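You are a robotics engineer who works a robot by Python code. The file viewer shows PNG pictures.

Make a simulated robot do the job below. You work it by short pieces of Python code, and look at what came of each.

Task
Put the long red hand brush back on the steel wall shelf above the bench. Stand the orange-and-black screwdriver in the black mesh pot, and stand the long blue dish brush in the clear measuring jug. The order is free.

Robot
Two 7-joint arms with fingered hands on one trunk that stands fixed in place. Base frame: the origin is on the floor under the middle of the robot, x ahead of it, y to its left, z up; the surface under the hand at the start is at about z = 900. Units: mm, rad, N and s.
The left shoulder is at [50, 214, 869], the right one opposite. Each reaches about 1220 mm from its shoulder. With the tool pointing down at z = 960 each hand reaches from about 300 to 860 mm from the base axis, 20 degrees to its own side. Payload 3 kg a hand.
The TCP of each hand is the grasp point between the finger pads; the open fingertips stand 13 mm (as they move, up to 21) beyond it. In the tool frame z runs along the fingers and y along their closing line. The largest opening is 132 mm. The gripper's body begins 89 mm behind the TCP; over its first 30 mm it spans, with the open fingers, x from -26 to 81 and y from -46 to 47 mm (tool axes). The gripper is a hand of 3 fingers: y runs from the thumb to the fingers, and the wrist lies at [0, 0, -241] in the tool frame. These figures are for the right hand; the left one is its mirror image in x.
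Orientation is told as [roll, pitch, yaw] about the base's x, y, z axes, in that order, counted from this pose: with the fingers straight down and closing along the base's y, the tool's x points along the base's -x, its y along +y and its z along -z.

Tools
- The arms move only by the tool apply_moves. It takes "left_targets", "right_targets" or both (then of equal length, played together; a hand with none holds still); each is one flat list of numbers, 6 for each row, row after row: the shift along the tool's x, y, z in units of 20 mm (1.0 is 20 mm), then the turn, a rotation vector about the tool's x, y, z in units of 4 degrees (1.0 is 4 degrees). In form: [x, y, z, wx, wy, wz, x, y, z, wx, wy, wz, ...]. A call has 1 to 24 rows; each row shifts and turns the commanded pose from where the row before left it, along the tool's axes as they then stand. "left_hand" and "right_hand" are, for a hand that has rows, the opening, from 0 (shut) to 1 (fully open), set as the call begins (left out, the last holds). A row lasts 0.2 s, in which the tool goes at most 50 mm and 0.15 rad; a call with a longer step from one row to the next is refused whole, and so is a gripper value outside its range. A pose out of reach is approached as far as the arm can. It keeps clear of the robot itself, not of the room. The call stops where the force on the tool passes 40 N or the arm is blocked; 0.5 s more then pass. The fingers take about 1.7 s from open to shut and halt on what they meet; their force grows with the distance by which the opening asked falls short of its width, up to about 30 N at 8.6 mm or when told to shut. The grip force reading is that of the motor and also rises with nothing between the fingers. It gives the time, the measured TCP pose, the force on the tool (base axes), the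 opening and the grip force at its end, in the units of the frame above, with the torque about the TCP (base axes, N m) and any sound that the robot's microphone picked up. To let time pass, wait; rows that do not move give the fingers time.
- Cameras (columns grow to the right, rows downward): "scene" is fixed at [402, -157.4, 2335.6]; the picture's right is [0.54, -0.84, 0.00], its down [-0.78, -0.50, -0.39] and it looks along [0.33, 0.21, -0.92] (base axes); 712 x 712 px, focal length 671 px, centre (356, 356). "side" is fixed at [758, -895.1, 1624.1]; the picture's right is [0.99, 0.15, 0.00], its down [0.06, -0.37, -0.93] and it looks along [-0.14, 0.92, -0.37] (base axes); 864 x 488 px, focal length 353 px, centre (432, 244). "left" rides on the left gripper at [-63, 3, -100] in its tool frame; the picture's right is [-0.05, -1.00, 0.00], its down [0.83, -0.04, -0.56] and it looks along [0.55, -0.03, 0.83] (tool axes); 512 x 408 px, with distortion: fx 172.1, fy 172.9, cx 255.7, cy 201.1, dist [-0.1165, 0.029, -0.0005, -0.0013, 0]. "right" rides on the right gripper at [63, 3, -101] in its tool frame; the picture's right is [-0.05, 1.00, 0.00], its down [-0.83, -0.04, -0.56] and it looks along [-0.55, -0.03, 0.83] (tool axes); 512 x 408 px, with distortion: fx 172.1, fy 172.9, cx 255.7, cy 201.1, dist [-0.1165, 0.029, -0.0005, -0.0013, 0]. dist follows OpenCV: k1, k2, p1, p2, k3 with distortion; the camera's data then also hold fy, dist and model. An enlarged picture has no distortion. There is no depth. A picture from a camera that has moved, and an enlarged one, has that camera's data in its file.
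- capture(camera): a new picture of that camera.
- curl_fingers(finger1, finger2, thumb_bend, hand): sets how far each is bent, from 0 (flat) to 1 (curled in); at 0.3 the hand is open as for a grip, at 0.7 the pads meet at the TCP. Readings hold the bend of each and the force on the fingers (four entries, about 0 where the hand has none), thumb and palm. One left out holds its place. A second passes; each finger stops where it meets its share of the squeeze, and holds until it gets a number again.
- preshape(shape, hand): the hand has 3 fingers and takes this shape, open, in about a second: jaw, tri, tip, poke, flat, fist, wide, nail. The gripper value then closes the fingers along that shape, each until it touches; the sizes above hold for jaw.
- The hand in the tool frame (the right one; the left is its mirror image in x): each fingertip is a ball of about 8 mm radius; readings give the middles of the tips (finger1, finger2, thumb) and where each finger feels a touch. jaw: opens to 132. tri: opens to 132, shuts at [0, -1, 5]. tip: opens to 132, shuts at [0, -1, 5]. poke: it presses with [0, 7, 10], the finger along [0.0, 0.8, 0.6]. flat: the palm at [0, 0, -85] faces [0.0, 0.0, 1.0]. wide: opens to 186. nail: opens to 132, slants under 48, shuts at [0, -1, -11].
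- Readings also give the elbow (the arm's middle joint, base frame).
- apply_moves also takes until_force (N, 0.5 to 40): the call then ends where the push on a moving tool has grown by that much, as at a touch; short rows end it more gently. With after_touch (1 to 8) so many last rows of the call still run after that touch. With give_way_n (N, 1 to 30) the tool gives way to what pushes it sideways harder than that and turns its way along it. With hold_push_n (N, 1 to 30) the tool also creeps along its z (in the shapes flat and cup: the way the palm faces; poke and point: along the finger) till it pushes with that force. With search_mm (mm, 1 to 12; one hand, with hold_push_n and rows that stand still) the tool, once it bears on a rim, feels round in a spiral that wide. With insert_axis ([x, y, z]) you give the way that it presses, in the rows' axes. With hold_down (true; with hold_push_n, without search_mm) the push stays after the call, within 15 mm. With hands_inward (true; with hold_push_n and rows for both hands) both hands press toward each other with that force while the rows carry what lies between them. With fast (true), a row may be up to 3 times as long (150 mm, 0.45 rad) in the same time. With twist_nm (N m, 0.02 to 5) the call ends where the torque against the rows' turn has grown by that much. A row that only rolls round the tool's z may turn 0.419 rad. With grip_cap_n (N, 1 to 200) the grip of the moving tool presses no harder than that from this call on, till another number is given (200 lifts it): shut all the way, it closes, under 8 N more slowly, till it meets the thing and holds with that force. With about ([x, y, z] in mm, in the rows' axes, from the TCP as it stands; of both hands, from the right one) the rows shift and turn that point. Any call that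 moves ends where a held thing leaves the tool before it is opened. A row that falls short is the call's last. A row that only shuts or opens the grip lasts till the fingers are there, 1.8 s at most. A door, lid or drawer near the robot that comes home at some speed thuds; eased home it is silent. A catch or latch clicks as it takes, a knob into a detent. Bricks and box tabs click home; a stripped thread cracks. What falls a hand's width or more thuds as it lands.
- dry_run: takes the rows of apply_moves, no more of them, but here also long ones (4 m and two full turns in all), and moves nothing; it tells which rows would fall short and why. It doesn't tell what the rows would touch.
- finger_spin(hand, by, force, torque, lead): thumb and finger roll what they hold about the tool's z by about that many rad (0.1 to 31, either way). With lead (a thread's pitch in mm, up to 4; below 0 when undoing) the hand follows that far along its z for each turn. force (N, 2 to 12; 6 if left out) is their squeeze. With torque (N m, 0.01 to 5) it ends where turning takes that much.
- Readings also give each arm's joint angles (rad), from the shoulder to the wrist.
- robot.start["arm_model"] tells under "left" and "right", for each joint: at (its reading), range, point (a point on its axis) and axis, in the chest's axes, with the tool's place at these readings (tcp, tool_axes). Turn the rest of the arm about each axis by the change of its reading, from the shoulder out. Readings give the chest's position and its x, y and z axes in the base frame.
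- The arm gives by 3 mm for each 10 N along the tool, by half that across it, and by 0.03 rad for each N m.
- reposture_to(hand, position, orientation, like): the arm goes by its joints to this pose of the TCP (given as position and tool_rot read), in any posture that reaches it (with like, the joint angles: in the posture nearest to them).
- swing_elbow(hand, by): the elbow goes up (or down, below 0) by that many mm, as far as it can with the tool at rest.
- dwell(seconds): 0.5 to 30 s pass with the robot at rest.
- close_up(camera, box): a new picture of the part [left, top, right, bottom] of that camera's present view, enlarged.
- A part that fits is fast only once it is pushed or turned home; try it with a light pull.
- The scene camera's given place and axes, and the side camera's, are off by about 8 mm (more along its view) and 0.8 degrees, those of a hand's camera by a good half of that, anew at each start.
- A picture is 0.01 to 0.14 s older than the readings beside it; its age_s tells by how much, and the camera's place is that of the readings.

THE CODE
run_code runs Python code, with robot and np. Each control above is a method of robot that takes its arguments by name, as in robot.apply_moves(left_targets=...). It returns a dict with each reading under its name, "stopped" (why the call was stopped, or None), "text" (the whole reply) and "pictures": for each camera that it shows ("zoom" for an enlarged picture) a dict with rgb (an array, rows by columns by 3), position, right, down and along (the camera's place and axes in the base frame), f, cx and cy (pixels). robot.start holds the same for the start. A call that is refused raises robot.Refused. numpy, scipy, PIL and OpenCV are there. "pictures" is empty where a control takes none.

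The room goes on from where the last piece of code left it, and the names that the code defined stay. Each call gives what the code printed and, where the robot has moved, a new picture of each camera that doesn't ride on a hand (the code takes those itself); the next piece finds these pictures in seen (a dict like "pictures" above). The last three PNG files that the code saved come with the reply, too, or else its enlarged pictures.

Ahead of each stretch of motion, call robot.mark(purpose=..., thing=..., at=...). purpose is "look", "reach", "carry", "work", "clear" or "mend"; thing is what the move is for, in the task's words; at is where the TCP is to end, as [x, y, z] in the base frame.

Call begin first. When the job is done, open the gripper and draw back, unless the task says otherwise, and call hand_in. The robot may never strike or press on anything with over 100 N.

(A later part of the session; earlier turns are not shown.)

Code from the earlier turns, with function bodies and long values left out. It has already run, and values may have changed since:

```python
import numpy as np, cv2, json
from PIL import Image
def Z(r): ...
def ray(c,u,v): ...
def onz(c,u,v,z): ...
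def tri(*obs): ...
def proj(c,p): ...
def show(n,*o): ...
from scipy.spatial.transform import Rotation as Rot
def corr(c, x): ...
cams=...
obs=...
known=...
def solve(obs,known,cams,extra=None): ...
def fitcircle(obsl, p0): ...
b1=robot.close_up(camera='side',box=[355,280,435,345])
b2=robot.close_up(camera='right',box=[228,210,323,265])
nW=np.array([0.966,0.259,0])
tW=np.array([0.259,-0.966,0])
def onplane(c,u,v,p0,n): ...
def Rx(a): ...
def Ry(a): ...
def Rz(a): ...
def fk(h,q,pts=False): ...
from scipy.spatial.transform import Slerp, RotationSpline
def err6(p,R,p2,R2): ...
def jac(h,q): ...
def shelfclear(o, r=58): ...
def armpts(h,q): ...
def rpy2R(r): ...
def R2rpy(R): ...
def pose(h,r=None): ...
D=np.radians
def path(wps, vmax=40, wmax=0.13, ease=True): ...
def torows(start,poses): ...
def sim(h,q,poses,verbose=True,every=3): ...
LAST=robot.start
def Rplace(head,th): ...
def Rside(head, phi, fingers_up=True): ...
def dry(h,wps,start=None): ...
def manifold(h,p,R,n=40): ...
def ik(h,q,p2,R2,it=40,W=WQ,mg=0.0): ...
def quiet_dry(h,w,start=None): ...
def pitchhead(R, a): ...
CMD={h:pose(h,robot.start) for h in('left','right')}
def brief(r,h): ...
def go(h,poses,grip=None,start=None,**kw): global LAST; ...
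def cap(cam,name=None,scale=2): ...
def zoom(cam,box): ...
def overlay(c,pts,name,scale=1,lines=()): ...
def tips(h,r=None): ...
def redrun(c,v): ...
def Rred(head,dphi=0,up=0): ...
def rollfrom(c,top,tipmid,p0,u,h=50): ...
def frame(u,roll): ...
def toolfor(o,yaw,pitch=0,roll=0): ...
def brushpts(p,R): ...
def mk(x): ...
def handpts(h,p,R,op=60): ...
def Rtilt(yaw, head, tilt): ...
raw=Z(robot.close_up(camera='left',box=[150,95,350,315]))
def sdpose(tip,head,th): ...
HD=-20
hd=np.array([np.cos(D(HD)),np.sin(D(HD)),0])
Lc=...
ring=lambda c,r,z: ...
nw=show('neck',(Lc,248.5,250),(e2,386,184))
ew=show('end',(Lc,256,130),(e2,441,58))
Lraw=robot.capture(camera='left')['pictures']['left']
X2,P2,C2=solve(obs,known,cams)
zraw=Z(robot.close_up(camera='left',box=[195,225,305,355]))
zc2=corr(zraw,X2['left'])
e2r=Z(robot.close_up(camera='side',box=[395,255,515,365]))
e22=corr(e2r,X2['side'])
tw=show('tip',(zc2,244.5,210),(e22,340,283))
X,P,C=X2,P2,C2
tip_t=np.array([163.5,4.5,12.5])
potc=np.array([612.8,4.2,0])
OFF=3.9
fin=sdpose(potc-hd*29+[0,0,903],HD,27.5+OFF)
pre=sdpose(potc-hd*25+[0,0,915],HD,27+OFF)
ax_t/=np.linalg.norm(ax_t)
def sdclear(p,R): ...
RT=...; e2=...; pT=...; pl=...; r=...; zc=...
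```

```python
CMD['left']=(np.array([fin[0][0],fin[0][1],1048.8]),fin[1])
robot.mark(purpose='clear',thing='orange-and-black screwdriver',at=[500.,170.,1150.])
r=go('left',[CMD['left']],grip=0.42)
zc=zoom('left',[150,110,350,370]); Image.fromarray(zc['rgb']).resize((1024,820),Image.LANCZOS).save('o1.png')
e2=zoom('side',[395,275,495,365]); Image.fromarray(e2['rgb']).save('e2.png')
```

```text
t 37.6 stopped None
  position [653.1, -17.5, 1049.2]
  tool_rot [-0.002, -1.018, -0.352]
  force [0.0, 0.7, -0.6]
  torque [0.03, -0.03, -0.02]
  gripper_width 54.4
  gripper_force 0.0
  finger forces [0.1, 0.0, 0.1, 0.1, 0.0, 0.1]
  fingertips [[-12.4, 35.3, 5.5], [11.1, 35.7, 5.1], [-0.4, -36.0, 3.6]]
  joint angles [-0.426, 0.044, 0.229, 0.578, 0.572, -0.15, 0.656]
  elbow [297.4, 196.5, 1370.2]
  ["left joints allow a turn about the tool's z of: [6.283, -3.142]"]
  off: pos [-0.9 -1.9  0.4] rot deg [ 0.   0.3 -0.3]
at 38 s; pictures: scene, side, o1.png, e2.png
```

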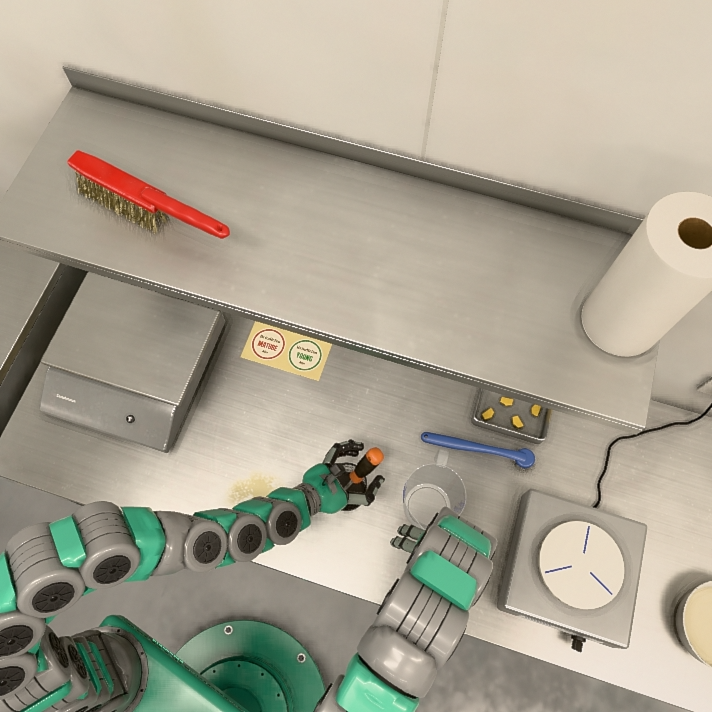

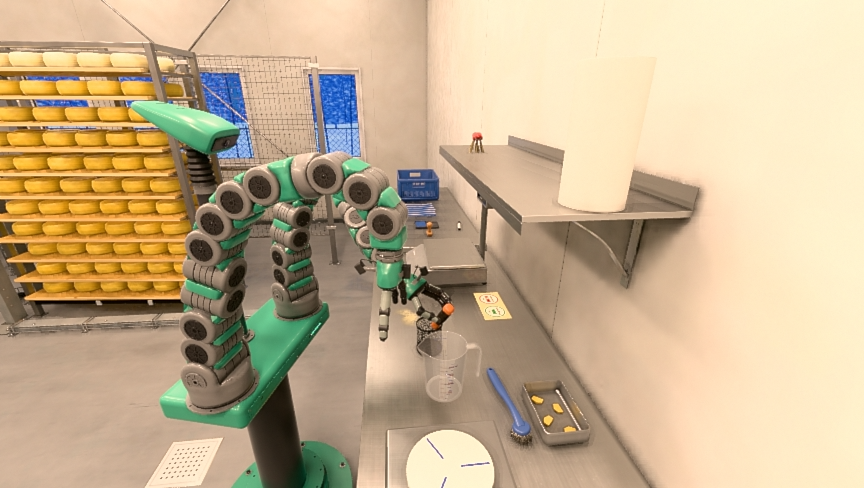

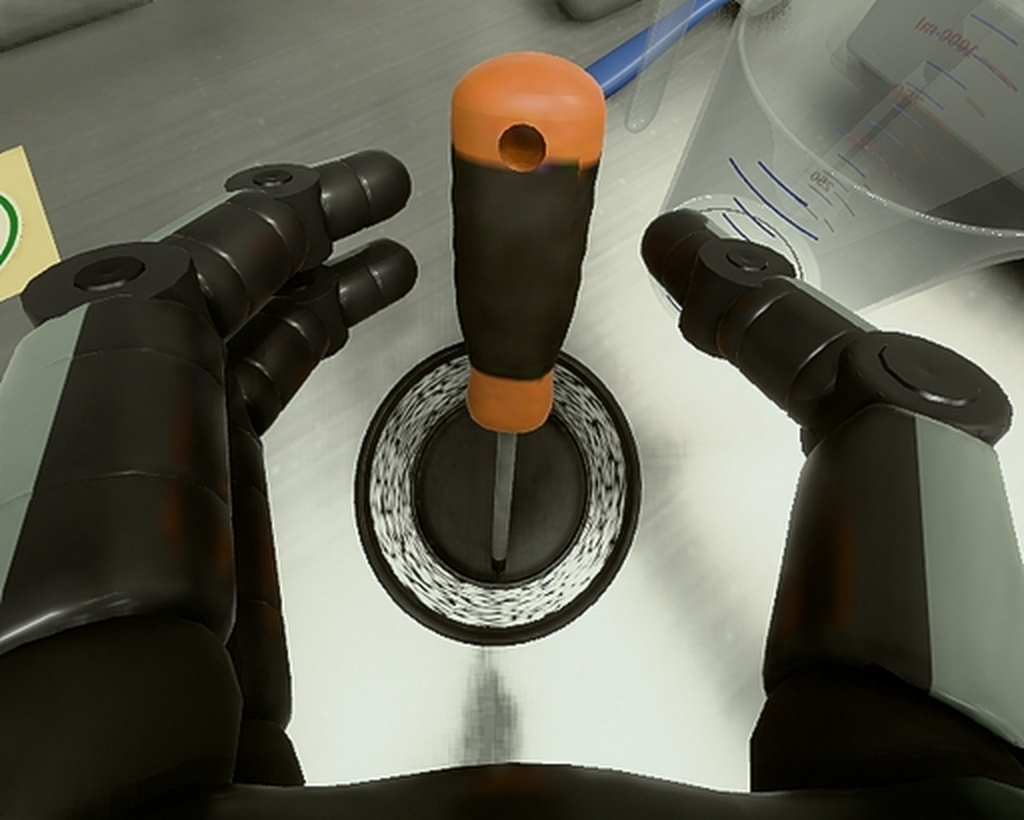

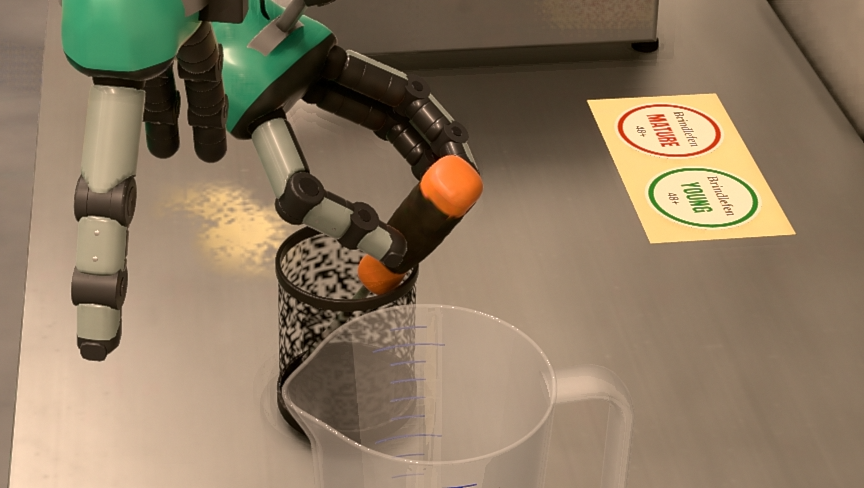

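```python
p,R=CMD['left']
w=[(p,R),(p-R[:,2]*55,R),(np.array([555,150,1165.]),Rplace(-8,48))]
pl=path(w,vmax=40); t=quiet_dry('left',pl); print(t); sim('left',LAST['left_joint angles'],pl,every=3)
if t.startswith('every'):
    robot.mark(purpose='clear',thing='orange-and-black screwdriver',at=[555.,150.,1165.])
    r=go('left',pl)
# blue brush plan
for k,n,s in (('b1','side',b1),('b2','right',b2)): C[k]=corr(Z(s),X[n])
pa=P['bluehole']; pb=P['bluehead']; ab=(pb-pa)*[1,1,0]; ab/=np.linalg.norm(ab); nb=np.array([-ab[1],ab[0],0])
prof=np.array([onplane(C['b2'],u,v,pa,nb) for u,v in [(467,120),(420,132),(360,150),(310,168),(270,186),(230,207),(190,226),(150,243),(110,255),(70,261)]])
ss=(prof-prof[0])@ab; print(np.c_[ss,prof])
bl_g=np.array([np.interp(175,ss,prof[:,i]) for i in range(3)]); print('grasp',bl_g)
jc,_=fitcircle([(C['z3'],[(200,305),(340,450),(62,440),(300,348),(100,345)]),(C['rz1'],[(373,212),(138,232),(240,318),(330,287),(175,296)]),(C['s1'],[(500,294),(571,245),(490,199),(545,213)])],[680,-150,1050,60]); print('jug rim',jc)
jb,_=fitcircle([(C['z3'],[(166,394),(268,495),(66,495)]),(C['rz1'],[(146,108),(282,104),(220,46),(210,168)]),(C['s1'],[(437,383),(551,385),(494,431),(494,340)])],[680,-150,900,50]); print('jug bottom',jb)
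jh=np.array([771,-124,0.])
def roomclear(pts):
    # distance to jug (solid), its handle, turntable, tray, screwdriver in pot
    out={}
    pts=np.atleast_2d(pts)
    out['jug']=np.hypot(np.maximum(np.hypot(pts[:,0]-jc[0],pts[:,1]-jc[1])-60,0),np.maximum(pts[:,2]-1046,0)).min()
    seg=np.array([jc[:2]+(jh[:2]-jc[:2])*k for k in np.linspace(0.6,1,6)])
    out['jh']=min(np.hypot(np.maximum(np.hypot(pts[:,0]-a,pts[:,1]-b)-10,0),np.maximum(pts[:,2]-1038,0)).min() for a,b in seg)
    n=pts@nW; t=pts@tW
    out['tt']=np.sqrt(np.maximum(n-702,0)**2+np.maximum(505-t,0)**2+np.maximum(pts[:,2]-1010,0)**2).min()
    out['tray']=np.sqrt(np.maximum(817-n,0)**2+np.maximum(np.abs(t-444)-80,0)**2+np.maximum(pts[:,2]-939,0)**2).min()
    sd=np.array([potc-hd*35+[0,0,904]+s*np.r_[hd[:2]*np.sin(D(32)),np.cos(D(32))] for s in range(100,205,10)])
    out['sd']=np.linalg.norm(pts[:,None]-sd[None],axis=2).min()-17
    return {k:round(float(v)) for k,v in out.items()}
yb=np.degrees(np.arctan2(ab[1],ab[0]))
Rb=Rtilt(yb,yb+90,20); pbg=bl_g-Rb[:,2]*3.5
preb=pbg-Rb[:,2]*50
w=[CMD['right'],(np.array([680,-245,1110.]),Rtilt(-35,5,30)),(np.array([790,-245,1040.]),Rtilt(yb+6,yb+88,27)),(preb,Rb)]
plb=path(w,vmax=42); q=sim('right',LAST['right_joint angles'],plb+[(pbg,Rb)],every=1)
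for i,x in enumerate(plb+[(pbg,Rb)]): print(i,roomclear(handpts('right',*x,max(45,132-i*14))))
print(quiet_dry('right',plb+[(pbg,Rb)]))
```

```text
every row is in reach
0 [ 639.9  -12.5 1056.8] [-0.42, 0.03, 0.22, 0.59, 0.59, -0.15, 0.66] err 0.0 0.0 shelf 283 elbow [ 282.5  199.5 1376. ]
3 [ 577.4   43.4 1114.5] [-0.32, -0.05, 0.07, 0.6, 0.91, -0.04, 0.57] err 0.0 0.0 shelf 261 elbow [ 175.9  198.4 1429.3]
6 [ 555.4  134.6 1159.2] [-0.01, -0.08, -0.22, 0.54, 0.92, 0.21, 0.88] err 0.0 0.0 shelf 210 elbow [ 128.9  122.2 1447.8]
7 [ 555.  150. 1165.] [0.05, -0.08, -0.23, 0.52, 0.88, 0.24, 0.92] err 0.0 0.0 shelf 200 elbow [ 133.5  120.6 1450.5]
rows 8 min shelf clear 200
t 39.6 stopped None
  position [554.3, 149.6, 1164.3]
  tool_rot [-0.005, -0.733, -0.138]
  force [-0.1, -0.2, 0.3]
  torque [0.01, 0.04, 0.01]
  gripper_width 55.0
  gripper_force 0.2
  finger forces [0.0, 0.0, 0.1, 0.0, 0.1, 0.0]
  fingertips [[-11.4, 35.8, 6.6], [12.0, 36.0, 5.6], [-0.4, -36.0, 3.6]]
  joint angles [0.051, -0.082, -0.225, 0.52, 0.871, 0.237, 0.93]
  elbow [134.4, 120.8, 1452.5]
  ["left joints allow a turn about the tool's z of: [5.411, -2.269]"]
  off: pos [-0.7 -0.4 -0.7] rot deg [-0.2  0.  -0.1]
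[[   0.   800.4  -66.3  910.2]
 [  24.   808.3  -89.   909.4]
 [  55.9  818.7 -119.1  910.2]
 [  83.4  827.7 -145.2  913. ]
 [ 106.1  835.1 -166.5  917.8]
 [ 128.9  842.5 -188.1  924.7]
 [ 151.6  850.  -209.6  930.3]
 [ 174.3  857.4 -231.   934.4]
 [ 197.3  864.9 -252.7  935.2]
 [ 221.   872.6 -275.1  931.7]]
grasp [ 857.6 -231.7  934.4]
jug rim [ 678.5 -154.5 1044.2   58.9]
jug bottom [ 678.8 -155.   903.    48.8]
0 [ 564.  -216.2 1156.7] [0.01, 0.09, 0.0, 0.29, 0.01, 0.56, -1.55] err 0.0 0.0 shelf 166 elbow [ 299.6 -216.9 1469.1]
1 [ 575.6 -221.4 1153.9] [0.03, 0.08, 0.0, 0.31, 0.02, 0.51, -1.51] err 0.0 0.0 shelf 179 elbow [ 285.6 -222.7 1470.6]
2 [ 591.  -227.7 1149.1] [0.05, 0.06, 0.01, 0.34, 0.03, 0.45, -1.46] err 0.0 0.0 shelf 192 elbow [ 273.7 -228.3 1469.7]
3 [ 608.5 -233.7 1142.5] [0.06, 0.05, 0.01, 0.37, 0.05, 0.39, -1.4] err 0.0 0.0 shelf 198 elbow [ 267.8 -232.4 1466.1]
4 [ 628.7 -239.1 1133.9] [0.08, 0.05, 0.01, 0.38, 0.08, 0.34, -1.33] err 0.0 0.0 shelf 200 elbow [ 269.6 -234.8 1460. ]
5 [ 651.6 -243.2 1123.5] [0.1, 0.06, -0.0, 0.39, 0.11, 0.3, -1.24] err 0.0 0.0 shelf 198 elbow [ 280.1 -235.6 1451.6]
6 [ 676.8 -245.  1111.5] [0.11, 0.07, -0.01, 0.39, 0.15, 0.28, -1.15] err 0.0 0.0 shelf 190 elbow [ 299.6 -235.5 1441.5]
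7 [ 701.1 -245.  1099.4] [0.12, 0.1, -0.02, 0.38, 0.19, 0.28, -1.04] err 0.0 0.0 shelf 176 elbow [ 323.9 -237.3 1430.3]
8 [ 723.5 -245.  1086.7] [0.13, 0.12, -0.02, 0.36, 0.23, 0.28, -0.94] err 0.0 0.0 shelf 162 elbow [ 348.7 -242.2 1418.2]
9 [ 746.8 -245.  1072.1] [0.15, 0.15, -0.02, 0.34, 0.26, 0.29, -0.84] err 0.0 0.0 shelf 151 elbow [ 375.6 -248.4 1403.4]
10 [ 773.7 -245.  1052.9] [0.16, 0.18, -0.03, 0.3, 0.28, 0.31, -0.73] err 0.0 0.0 shelf 141 elbow [ 407.8 -254.9 1383.2]
11 [ 805.1 -244.  1025.8] [0.17, 0.23, -0.04, 0.26, 0.28, 0.34, -0.6] err 0.0 0.0 shelf 127 elbow [ 448.3 -258.  1353.5]
12 [ 828.4 -240.   999.2] [0.18, 0.27, -0.05, 0.21, 0.25, 0.38, -0.5] err 0.0 0.0 shelf 115 elbow [ 483.3 -255.9 1322.9]
13 [ 840.3 -237.7  984.7] [0.17, 0.3, -0.06, 0.18, 0.22, 0.41, -0.45] err 0.0 0.0 shelf 113 elbow [ 502.2 -254.9 1304.1]
14 [ 856.5 -232.1  937.7] [0.17, 0.32, -0.06, 0.18, 0.22, 0.38, -0.44] err 0.0 0.0 shelf 145 elbow [ 521.9 -252.4 1272. ]
rows 15 min shelf clear 113
0 {'jug': 107, 'jh': 181, 'tt': 155, 'tray': 368, 'sd': 157}
1 {'jug': 102, 'jh': 169, 'tt': 151, 'tray': 355, 'sd': 158}
2 {'jug': 96, 'jh': 155, 'tt': 144, 'tray': 339, 'sd': 161}
3 {'jug': 88, 'jh': 143, 'tt': 136, 'tray': 322, 'sd': 165}
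4 {'jug': 80, 'jh': 132, 'tt': 127, 'tray': 304, 'sd': 167}
5 {'jug': 71, 'jh': 117, 'tt': 116, 'tray': 284, 'sd': 169}
6 {'jug': 60, 'jh': 103, 'tt': 107, 'tray': 261, 'sd': 166}
7 {'jug': 50, 'jh': 90, 'tt': 96, 'tray': 236, 'sd': 168}
8 {'jug': 48, 'jh': 84, 'tt': 85, 'tray': 212, 'sd': 175}
9 {'jug': 56, 'jh': 85, 'tt': 74, 'tray': 185, 'sd': 165}
10 {'jug': 68, 'jh': 90, 'tt': 64, 'tray': 153, 'sd': 159}
11 {'jug': 54, 'jh': 85, 'tt': 57, 'tray': 112, 'sd': 159}
12 {'jug': 44, 'jh': 69, 'tt': 52, 'tray': 75, 'sd': 156}
13 {'jug': 47, 'jh': 60, 'tt': 52, 'tray': 55, 'sd': 158}
14 {'jug': 38, 'jh': 35, 'tt': 39, 'tray': 16, 'sd': 164}
every row is in reach
at 40 s; pictures: scene, side
```

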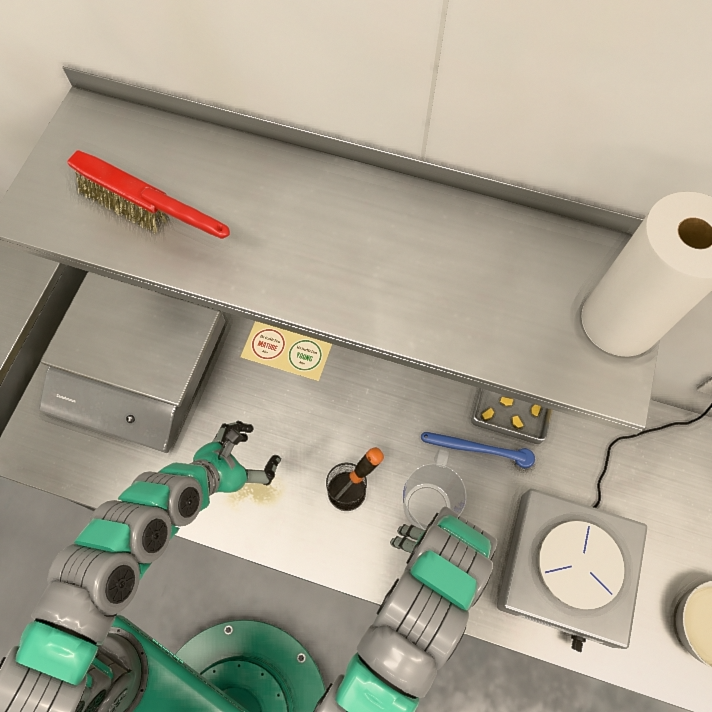

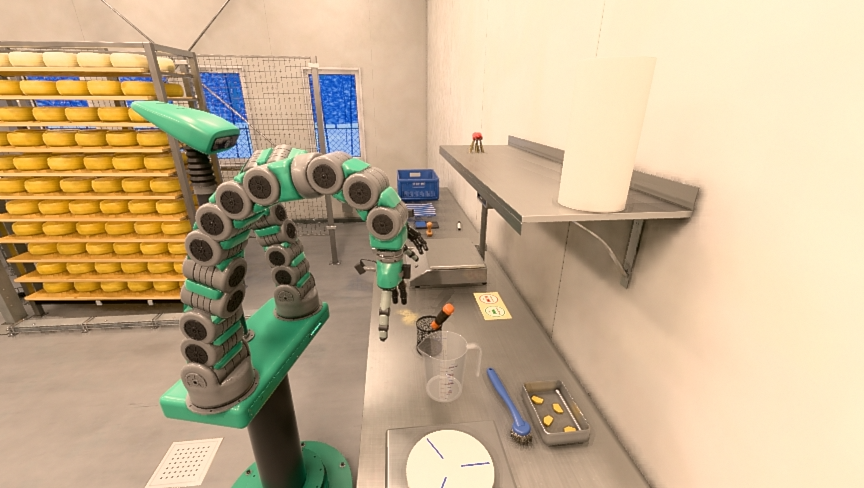

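```python
Rb=Rtilt(yb,yb+90,16); pbg=bl_g-Rb[:,2]*3.5
preb=pbg-Rb[:,2]*45
w=[CMD['right'],(np.array([685,-240,1110.]),Rtilt(-35,5,20)),(np.array([795,-243,1035.]),Rtilt(yb+8,yb+88,20)),(preb,Rb)]
plb=path(w,vmax=42); q=sim('right',LAST['right_joint angles'],plb+[(pbg,Rb)],every=4)
rc=[min(roomclear(handpts('right',*x,max(45,132-i*14))).values()) for i,x in enumerate(plb+[(pbg,Rb)])]; print(rc)
t=quiet_dry('right',plb+[(pbg,Rb)]); print(t)
if t.startswith('every') and min(rc[:-1])>30:
    robot.mark(purpose='reach',thing='long blue dish brush',at=[float(v) for v in pbg])
    r=go('right',plb,grip=0.35)
    Rraw=robot.capture(camera='right')['pictures']['right']; Rc=corr(Rraw,X['right'])
    overlay(Rc,list(prof)+tips('right')+[bl_g],'R1.png',2)
    zraw=Z(robot.close_up(camera='right',box=[170,70,340,250])); zc=corr(zraw,X['right'])
    overlay(zc,list(prof)+tips('right'),'o1.png',2)
    e2=zoom('side',[460,345,580,460]); overlay(e2,list(prof)+tips('right'),'e2.png')
```

```text
0 [ 566.3 -216.1 1156.5] [0.01, 0.1, -0.0, 0.28, 0.01, 0.56, -1.54] err 0.0 0.0 shelf 162 elbow [ 304.5 -216.2 1467.7]
4 [ 648.2 -236.3 1127.4] [0.08, 0.1, -0.01, 0.33, 0.07, 0.41, -1.21] err 0.0 0.0 shelf 159 elbow [ 315.2 -227.9 1450.2]
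8 [ 751.3 -242.5 1069.5] [0.13, 0.19, -0.03, 0.27, 0.17, 0.39, -0.78] err 0.0 0.0 shelf 115 elbow [ 409.  -244.8 1393. ]
12 [ 845.  -236.1  981.1] [0.13, 0.33, -0.04, 0.13, 0.15, 0.46, -0.4] err 0.0 0.0 shelf 102 elbow [ 521.  -250.8 1287.2]
13 [ 856.7 -232.   937.8] [0.13, 0.34, -0.04, 0.14, 0.15, 0.44, -0.4] err 0.0 0.0 shelf 134 elbow [ 535.4 -248.7 1260.4]
rows 14 min shelf clear 99
[106, 98, 90, 82, 73, 62, 49, 44, 54, 62, 56, 50, 47, 16]
every row is in reach
t 42.7 stopped None
  position [845.2, -236.1, 981.6]
  tool_rot [0.28, -0.005, -1.235]
  force [0.5, 0.5, -0.3]
  torque [-0.01, 0.02, 0.01]
  gripper_width 46.5
  gripper_force 0.1
  finger forces [0.2, 0.0, 0.0, 0.0, 0.0, 0.0]
  fingertips [[12.0, 30.7, 4.8], [-11.9, 30.6, 5.0], [0.5, -31.4, 3.3]]
  joint angles [0.145, 0.326, -0.047, 0.126, 0.157, 0.466, -0.401]
  elbow [518.9, -253.3, 1287.1]
  ["right joints allow a turn about the tool's z of: [3.491, -2.793]"]
  off: pos [ 0.2 -0.   0.5] rot deg [-0.3 -0.1  0.2]
at 43 s; pictures: scene, side, R1.png, o1.png, e2.png
```

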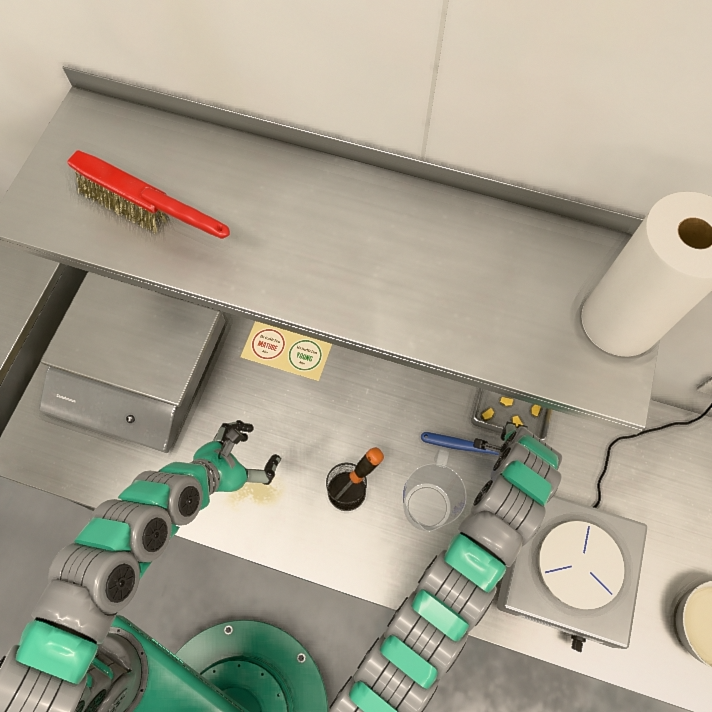

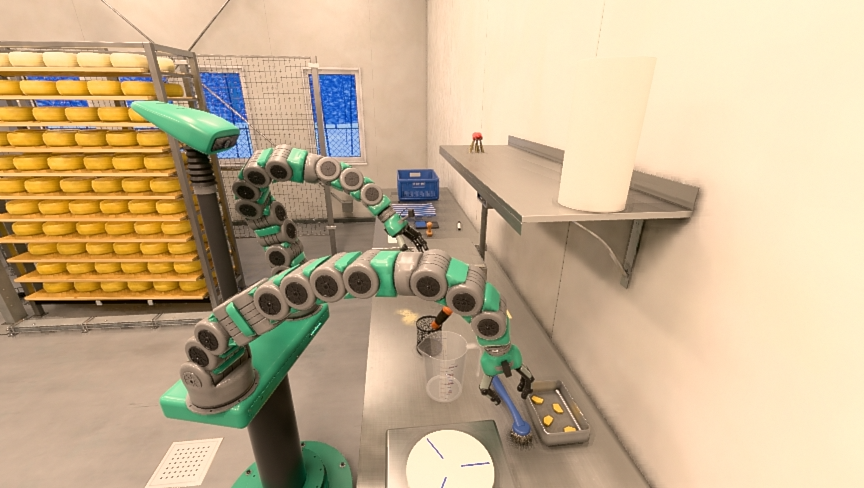

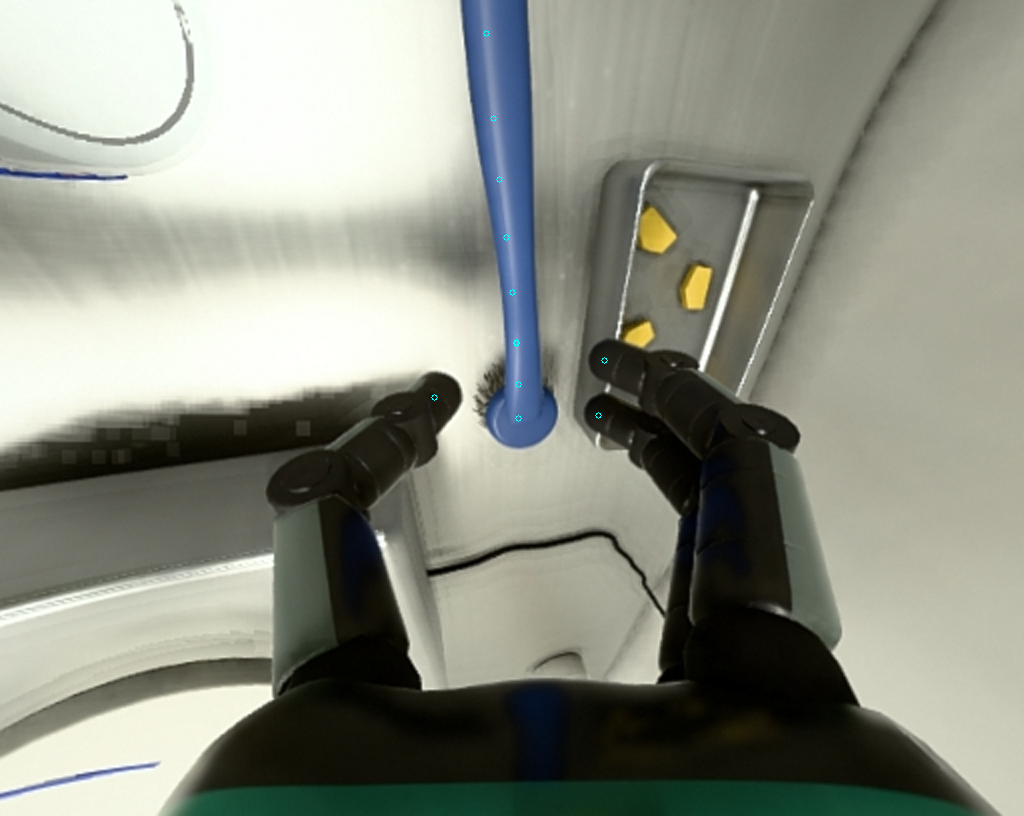

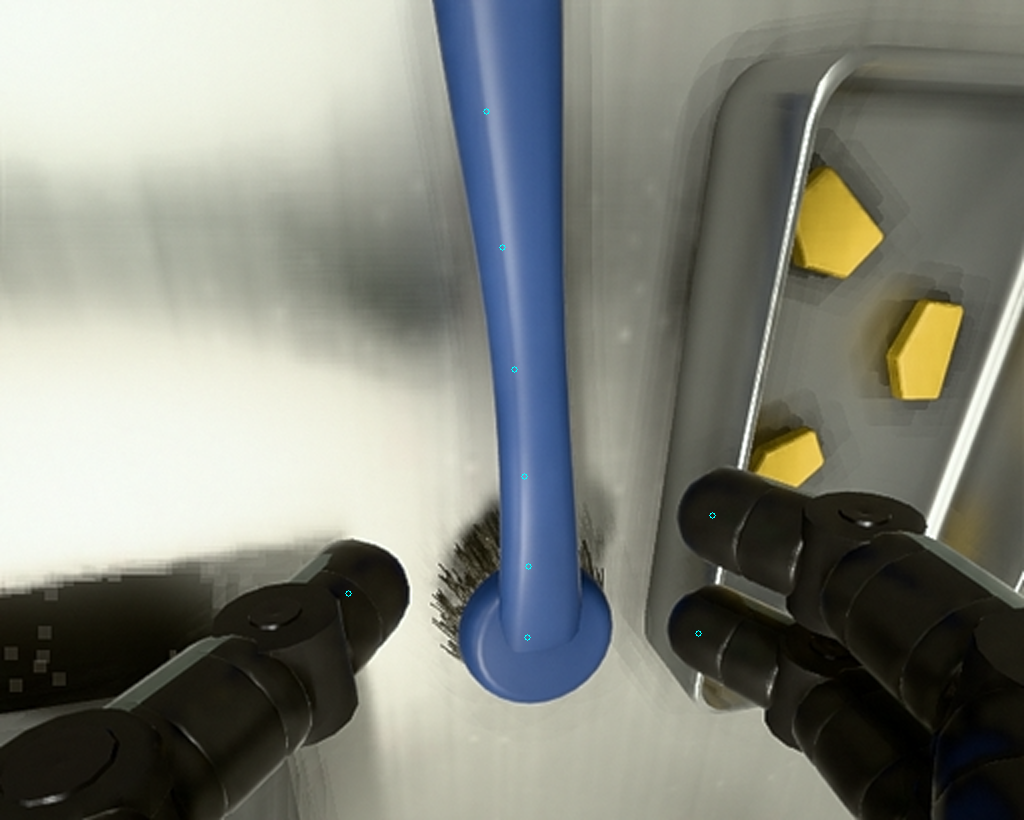

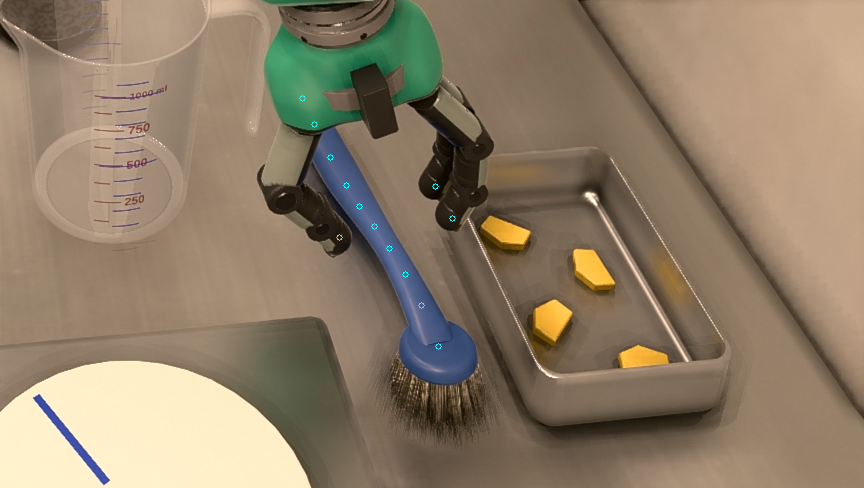

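```python
bl_g2=bl_g+nb*1.0+[0,0,-0.5]
pbg=bl_g2-Rb[:,2]*3.5
r=go('right',path([CMD['right'],(pbg,Rb)],vmax=20))
if not r['stopped'] and np.linalg.norm(r['right_force'])<4:
    r=go('right',[CMD['right']],grip=0.0)
    Rc=cap('right','R1.png')
    e2=zoom('side',[460,365,580,470]); Image.fromarray(e2['rgb']).save('e2.png')
```

```text
t 43.8 stopped None
  position [856.8, -231.4, 939.1]
  tool_rot [0.28, -0.005, -1.235]
  force [0.0, 0.5, 0.3]
  torque [-0.02, -0.03, -0.01]
  gripper_width 46.5
  gripper_force 0.0
  finger forces [0.0, 0.0, 0.0, 0.0, 0.0, 0.0]
  fingertips [[12.0, 30.7, 4.8], [-11.9, 30.6, 5.0], [0.5, -31.4, 3.3]]
  joint angles [0.14, 0.346, -0.051, 0.131, 0.155, 0.438, -0.401]
  elbow [534.4, -247.8, 1258.8]
  ["right joints allow a turn about the tool's z of: [3.491, -2.793]"]
  off: pos [-0.8  0.3  1.8] rot deg [-0.3 -0.1  0.2]
t 46.1 stopped None
  position [856.6, -231.3, 939.2]
  tool_rot [0.28, -0.005, -1.234]
  force [0.7, 0.8, 1.6]
  torque [0.02, -0.04, 0.02]
  gripper_width 12.3
  gripper_force 30.6
  finger forces [11.8, 14.7, 0.0, 0.0, 26.4, 0.0]
  fingertips [[11.7, 14.2, 5.1], [-11.9, 15.9, 5.4], [0.5, -11.7, 2.9]]
  joint angles [0.14, 0.344, -0.051, 0.133, 0.157, 0.438, -0.403]
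  elbow [534.7, -245.3, 1259.8]
  ["right joints allow a turn about the tool's z of: [3.491, -2.793]"]
  off: pos [-1.   0.4  1.9] rot deg [-0.3 -0.1  0.2]
at 46 s; pictures: scene, side, R1.png, e2.png
```

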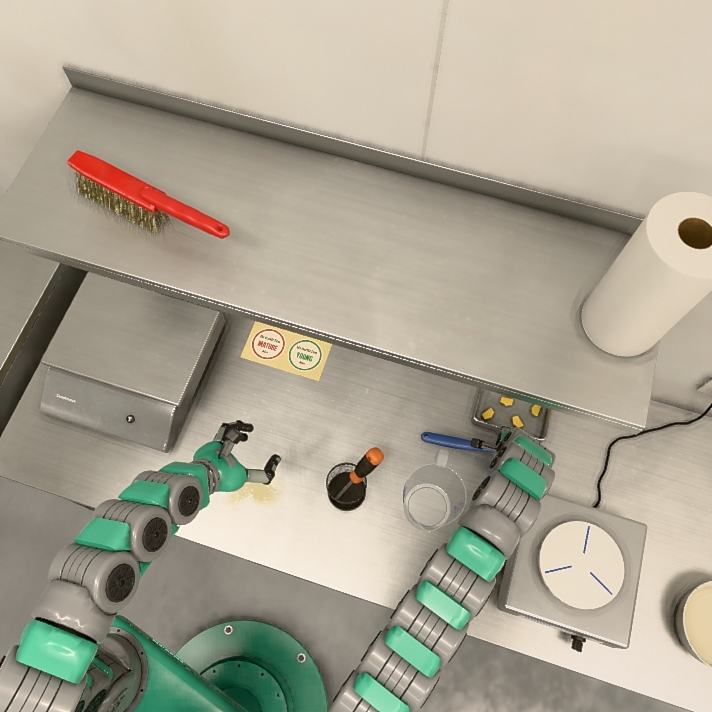

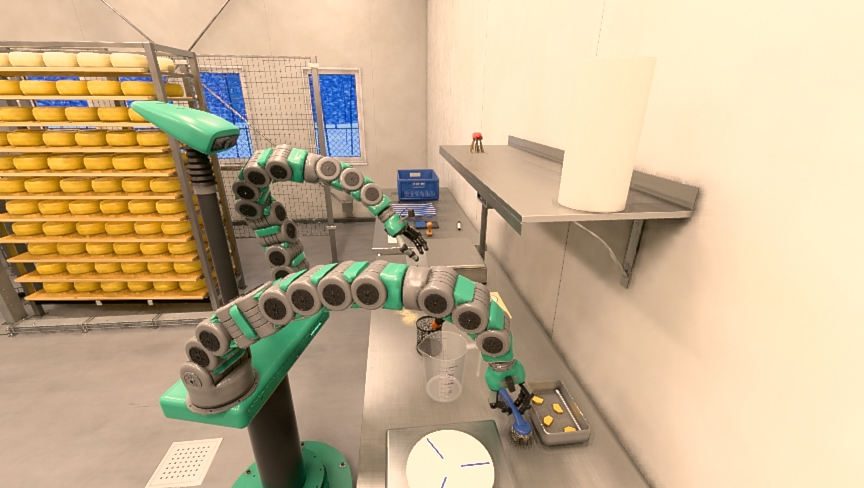

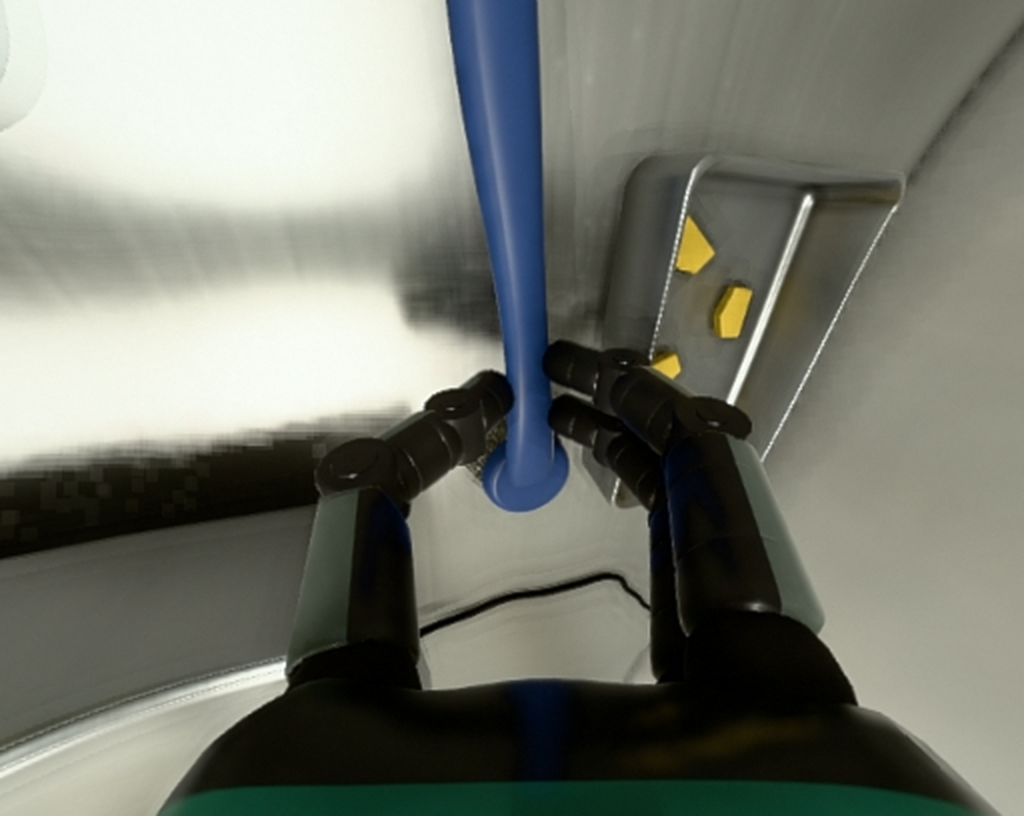

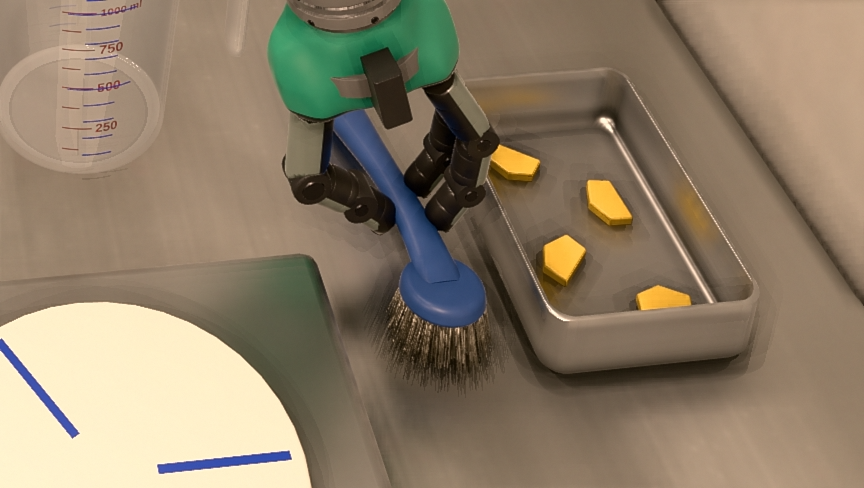

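```python
pT,RT=pose('right')
bprof=np.array([RT.T@(x+nb*1.0-pT) for x in prof]); end_t=bprof[0].copy(); print(end_t, bprof[-1])
headp=np.array([RT.T@(P['bluehead']*[1,1,0]+[30*np.cos(a),30*np.sin(a),901]-pT) for a in np.linspace(0,6.28,8)])
def blpts(p,R): return p+np.vstack([bprof,(bprof[1:]+bprof[:-1])/2,headp])@R.T
def blpose(end,R): return (np.array(end,float)-R@end_t,R)
HB=-10; hb=np.array([np.cos(D(HB)),np.sin(D(HB)),0]); jugc=np.array([678.7,-154.8,0])
Rh=Rplace(HB,28)
sl=Slerp([0,1],Rot.from_matrix([Rb,Rh]))
def Rm(f,extra=0): return Rot.from_rotvec(np.array([0.326,-0.946,0])*D(extra)).as_matrix()@sl(f).as_matrix()
w=[CMD['right'],blpose([801,-66,950],Rm(0.02,3)),blpose([800,-76,1020],Rm(0.25,14)),blpose([765,-110,1076],Rm(0.6,12)),blpose(jugc+hb*6+[0,0,1078],Rh)]
plc=path(w,vmax=40,wmax=0.12)
q=sim('right',LAST['right_joint angles'],plc,every=1)
for i,x in enumerate(plc): print(i,x[0]+x[1]@end_t,'brush',roomclear(blpts(*x)),'hand',min(roomclear(handpts('right',*x,15)).values()),'shelf',round(shelfclear(np.vstack([blpts(*x),handpts('right',*x,15)]),0)))
print(quiet_dry('right',plc))
```

```text
[174.4  -5.3  27.7] [-46.6  -0.6   7.9]
0 [ 856.9 -231.4  954.8] [0.14, 0.34, -0.05, 0.14, 0.16, 0.44, -0.41] err 0.0 0.0 shelf 124 elbow [ 529.1 -248.7 1271.1]
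1 [ 856.3 -230.6  987.9] [0.15, 0.31, -0.05, 0.15, 0.18, 0.42, -0.43] err 0.0 0.0 shelf 105 elbow [ 513.5 -247.5 1294.4]
2 [ 857.  -228.8 1024.8] [0.15, 0.28, -0.06, 0.18, 0.19, 0.38, -0.48] err 0.0 0.0 shelf 93 elbow [ 489.3 -240.6 1323. ]
3 [ 858.  -226.7 1054.2] [0.15, 0.25, -0.07, 0.21, 0.2, 0.34, -0.54] err 0.0 0.0 shelf 93 elbow [ 467.1 -231.  1344.3]
4 [ 858.8 -224.2 1082.7] [0.14, 0.23, -0.08, 0.24, 0.2, 0.3, -0.59] err 0.0 0.0 shelf 91 elbow [ 447.1 -220.8 1361.3]
5 [ 858.  -220.9 1116.1] [0.14, 0.2, -0.09, 0.25, 0.18, 0.27, -0.64] err 0.0 0.0 shelf 82 elbow [ 428.3 -209.8 1377.2]
6 [ 851.6 -216.9 1150. ] [0.13, 0.18, -0.11, 0.26, 0.15, 0.25, -0.68] err 0.0 0.0 shelf 73 elbow [ 407.3 -196.5 1393.2]
7 [ 841.9 -212.4 1180.4] [0.13, 0.16, -0.12, 0.28, 0.12, 0.24, -0.71] err 0.0 0.0 shelf 72 elbow [ 385.4 -182.2 1407. ]
8 [ 830.2 -207.1 1204.6] [0.12, 0.14, -0.14, 0.3, 0.09, 0.22, -0.75] err 0.0 0.0 shelf 69 elbow [ 364.2 -168.  1417.5]
9 [ 817.8 -200.7 1218.7] [0.11, 0.12, -0.16, 0.31, 0.07, 0.2, -0.8] err 0.0 0.0 shelf 73 elbow [ 345.  -154.5 1423.8]
10 [ 803.2 -193.  1228.7] [0.09, 0.1, -0.17, 0.34, 0.04, 0.18, -0.86] err 0.0 0.0 shelf 78 elbow [ 324.9 -141.9 1428.8]
11 [ 786.6 -184.2 1236.7] [0.06, 0.08, -0.18, 0.36, 0.02, 0.15, -0.92] err 0.0 0.0 shelf 84 elbow [ 303.6 -130.6 1433. ]
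12 [ 768.1 -174.4 1242.2] [0.03, 0.06, -0.19, 0.39, -0.01, 0.13, -0.98] err 0.0 0.0 shelf 94 elbow [ 281.4 -120.4 1436.2]
13 [ 751.3 -165.4 1244.7] [-0.01, 0.04, -0.2, 0.41, -0.04, 0.12, -1.03] err 0.0 0.0 shelf 106 elbow [ 262.4 -112.4 1437.9]
14 [ 742.1 -160.6 1245. ] [-0.02, 0.04, -0.2, 0.42, -0.05, 0.11, -1.06] err 0.0 0.0 shelf 113 elbow [ 252.3 -108.4 1438.5]
rows 15 min shelf clear 69
0 [802.2 -66.  925.5] brush {'jug': 86, 'jh': 39, 'tt': 42, 'tray': 15, 'sd': 173} hand 31 shelf 337
1 [800.8 -66.  955.2] brush {'jug': 85, 'jh': 38, 'tt': 44, 'tray': 19, 'sd': 156} hand 52 shelf 304
2 [799.9 -67.3 981.5] brush {'jug': 85, 'jh': 38, 'tt': 50, 'tray': 56, 'sd': 142} hand 62 shelf 267
3 [799.8 -69.9 997.4] brush {'jug': 85, 'jh': 38, 'tt': 58, 'tray': 88, 'sd': 134} hand 77 shelf 237
4 [ 800.1  -73.6 1011.5] brush {'jug': 85, 'jh': 38, 'tt': 76, 'tray': 107, 'sd': 129} hand 92 shelf 209
5 [ 798.7  -78.8 1029.4] brush {'jug': 82, 'jh': 36, 'tt': 106, 'tray': 127, 'sd': 123} hand 112 shelf 176
6 [ 792.7  -85.6 1047.5] brush {'jug': 73, 'jh': 33, 'tt': 137, 'tray': 147, 'sd': 116} hand 134 shelf 142
7 [ 783.8  -93.9 1062.9] brush {'jug': 64, 'jh': 34, 'tt': 166, 'tray': 165, 'sd': 111} hand 154 shelf 113
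8 [ 772.9 -103.4 1073.5] brush {'jug': 55, 'jh': 37, 'tt': 191, 'tray': 178, 'sd': 108} hand 169 shelf 91
9 [ 760.2 -113.7 1076.1] brush {'jug': 43, 'jh': 38, 'tt': 194, 'tray': 186, 'sd': 107} hand 174 shelf 82
10 [ 745.2 -123.9 1076.8] brush {'jug': 34, 'jh': 39, 'tt': 195, 'tray': 196, 'sd': 106} hand 172 shelf 80
11 [ 728.4 -133.9 1077.6] brush {'jug': 32, 'jh': 40, 'tt': 196, 'tray': 208, 'sd': 107} hand 171 shelf 85
12 [ 710.1 -143.6 1078.2] brush {'jug': 32, 'jh': 43, 'tt': 194, 'tray': 222, 'sd': 110} hand 173 shelf 95
13 [ 693.6 -151.7 1078.2] brush {'jug': 32, 'jh': 52, 'tt': 191, 'tray': 236, 'sd': 115} hand 175 shelf 106
14 [ 684.6 -155.8 1078. ] brush {'jug': 32, 'jh': 59, 'tt': 190, 'tray': 243, 'sd': 119} hand 174 shelf 114
every row is in reach
at 46 s; pictures: scene, side
```

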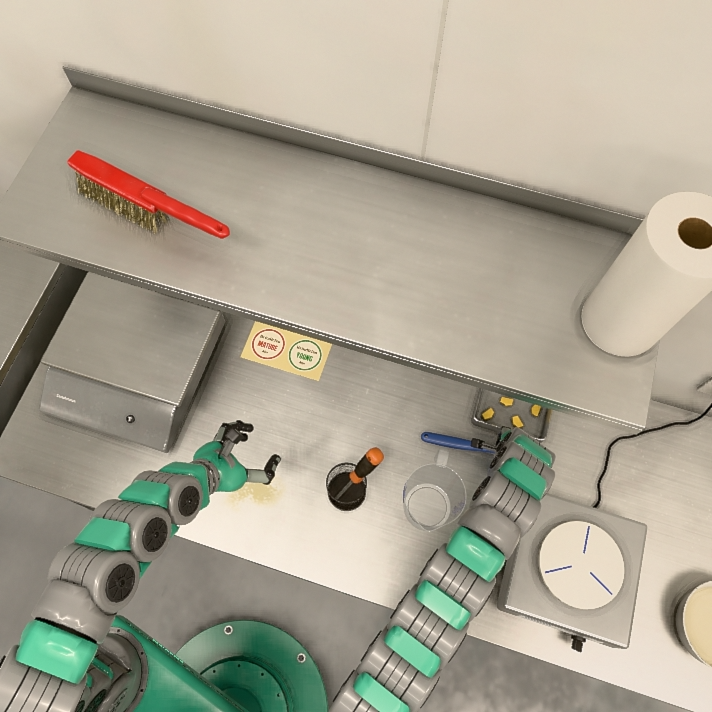

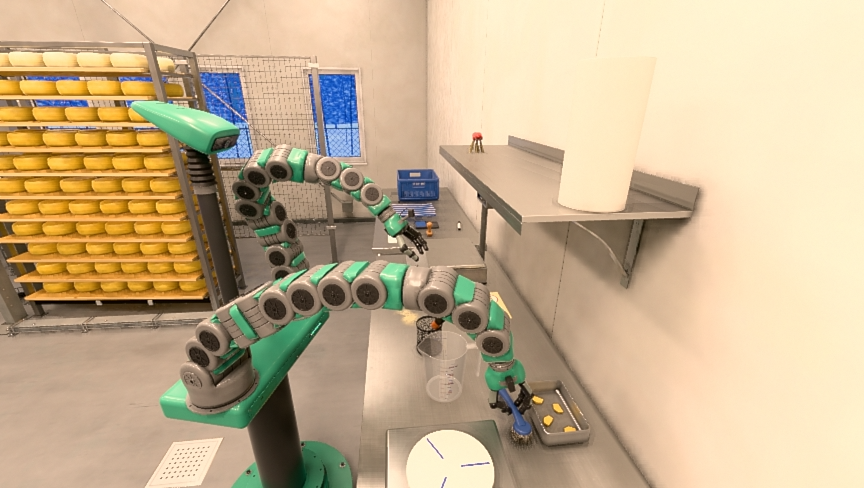

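```python
fin=blpose(jugc-hb*32+[0,0,906],Rplace(HB,33))
robot.mark(purpose='carry',thing='long blue dish brush',at=[float(v) for v in fin[0]])
Rprev=Rc
r=go('right',plc)
Rc=cap('right'); Image.fromarray(np.hstack([Rprev['rgb'],Rc['rgb']])).save('cmp.png')
pT,RT=pose('right')
e2=zoom('side',[395,245,545,405]); overlay(e2,list(pT+bprof@RT.T),'e2.png',1,lines=[ring(jugc,58.9,1044.2),ring(jugc,48.8,903)])
e1=zoom('scene',[390,400,510,540]); overlay(e1,list(pT+bprof@RT.T),'e1.png',1,lines=[ring(jugc,58.9,1044.2),ring(jugc,48.8,903)])
```

```text
t 49.2 stopped stopped in row 14 (right hand): the held thing left the tool; the commanded pose is now the measured one
  position [787.8, -184.3, 1237.9]
  tool_rot [0.382, -0.966, -0.639]
  force [0.7, 0.1, 0.4]
  torque [-0.01, -0.03, 0.01]
  gripper_width 0.1
  gripper_force 20.3
  finger forces [0.1, 0.1, 0.1, 0.0, 0.0, 0.0]
  fingertips [[12.2, 5.9, 5.3], [-11.0, 5.3, 4.0], [0.1, -6.0, 2.5]]
  joint angles [0.056, 0.082, -0.176, 0.36, 0.003, 0.154, -0.92]
  elbow [305.5, -131.3, 1435.8]
  ["right joints allow a turn about the tool's z of: [4.363, -2.618]", 'heard: thud', 'stopped in row 14 (right hand): the held thing left the tool; the commanded pose is now the measured one']
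  off: pos [ 45.7 -23.7  -7.1] rot deg [13.   1.5 -7.8]
at 49 s; pictures: scene, side, cmp.png, e2.png, e1.png
```

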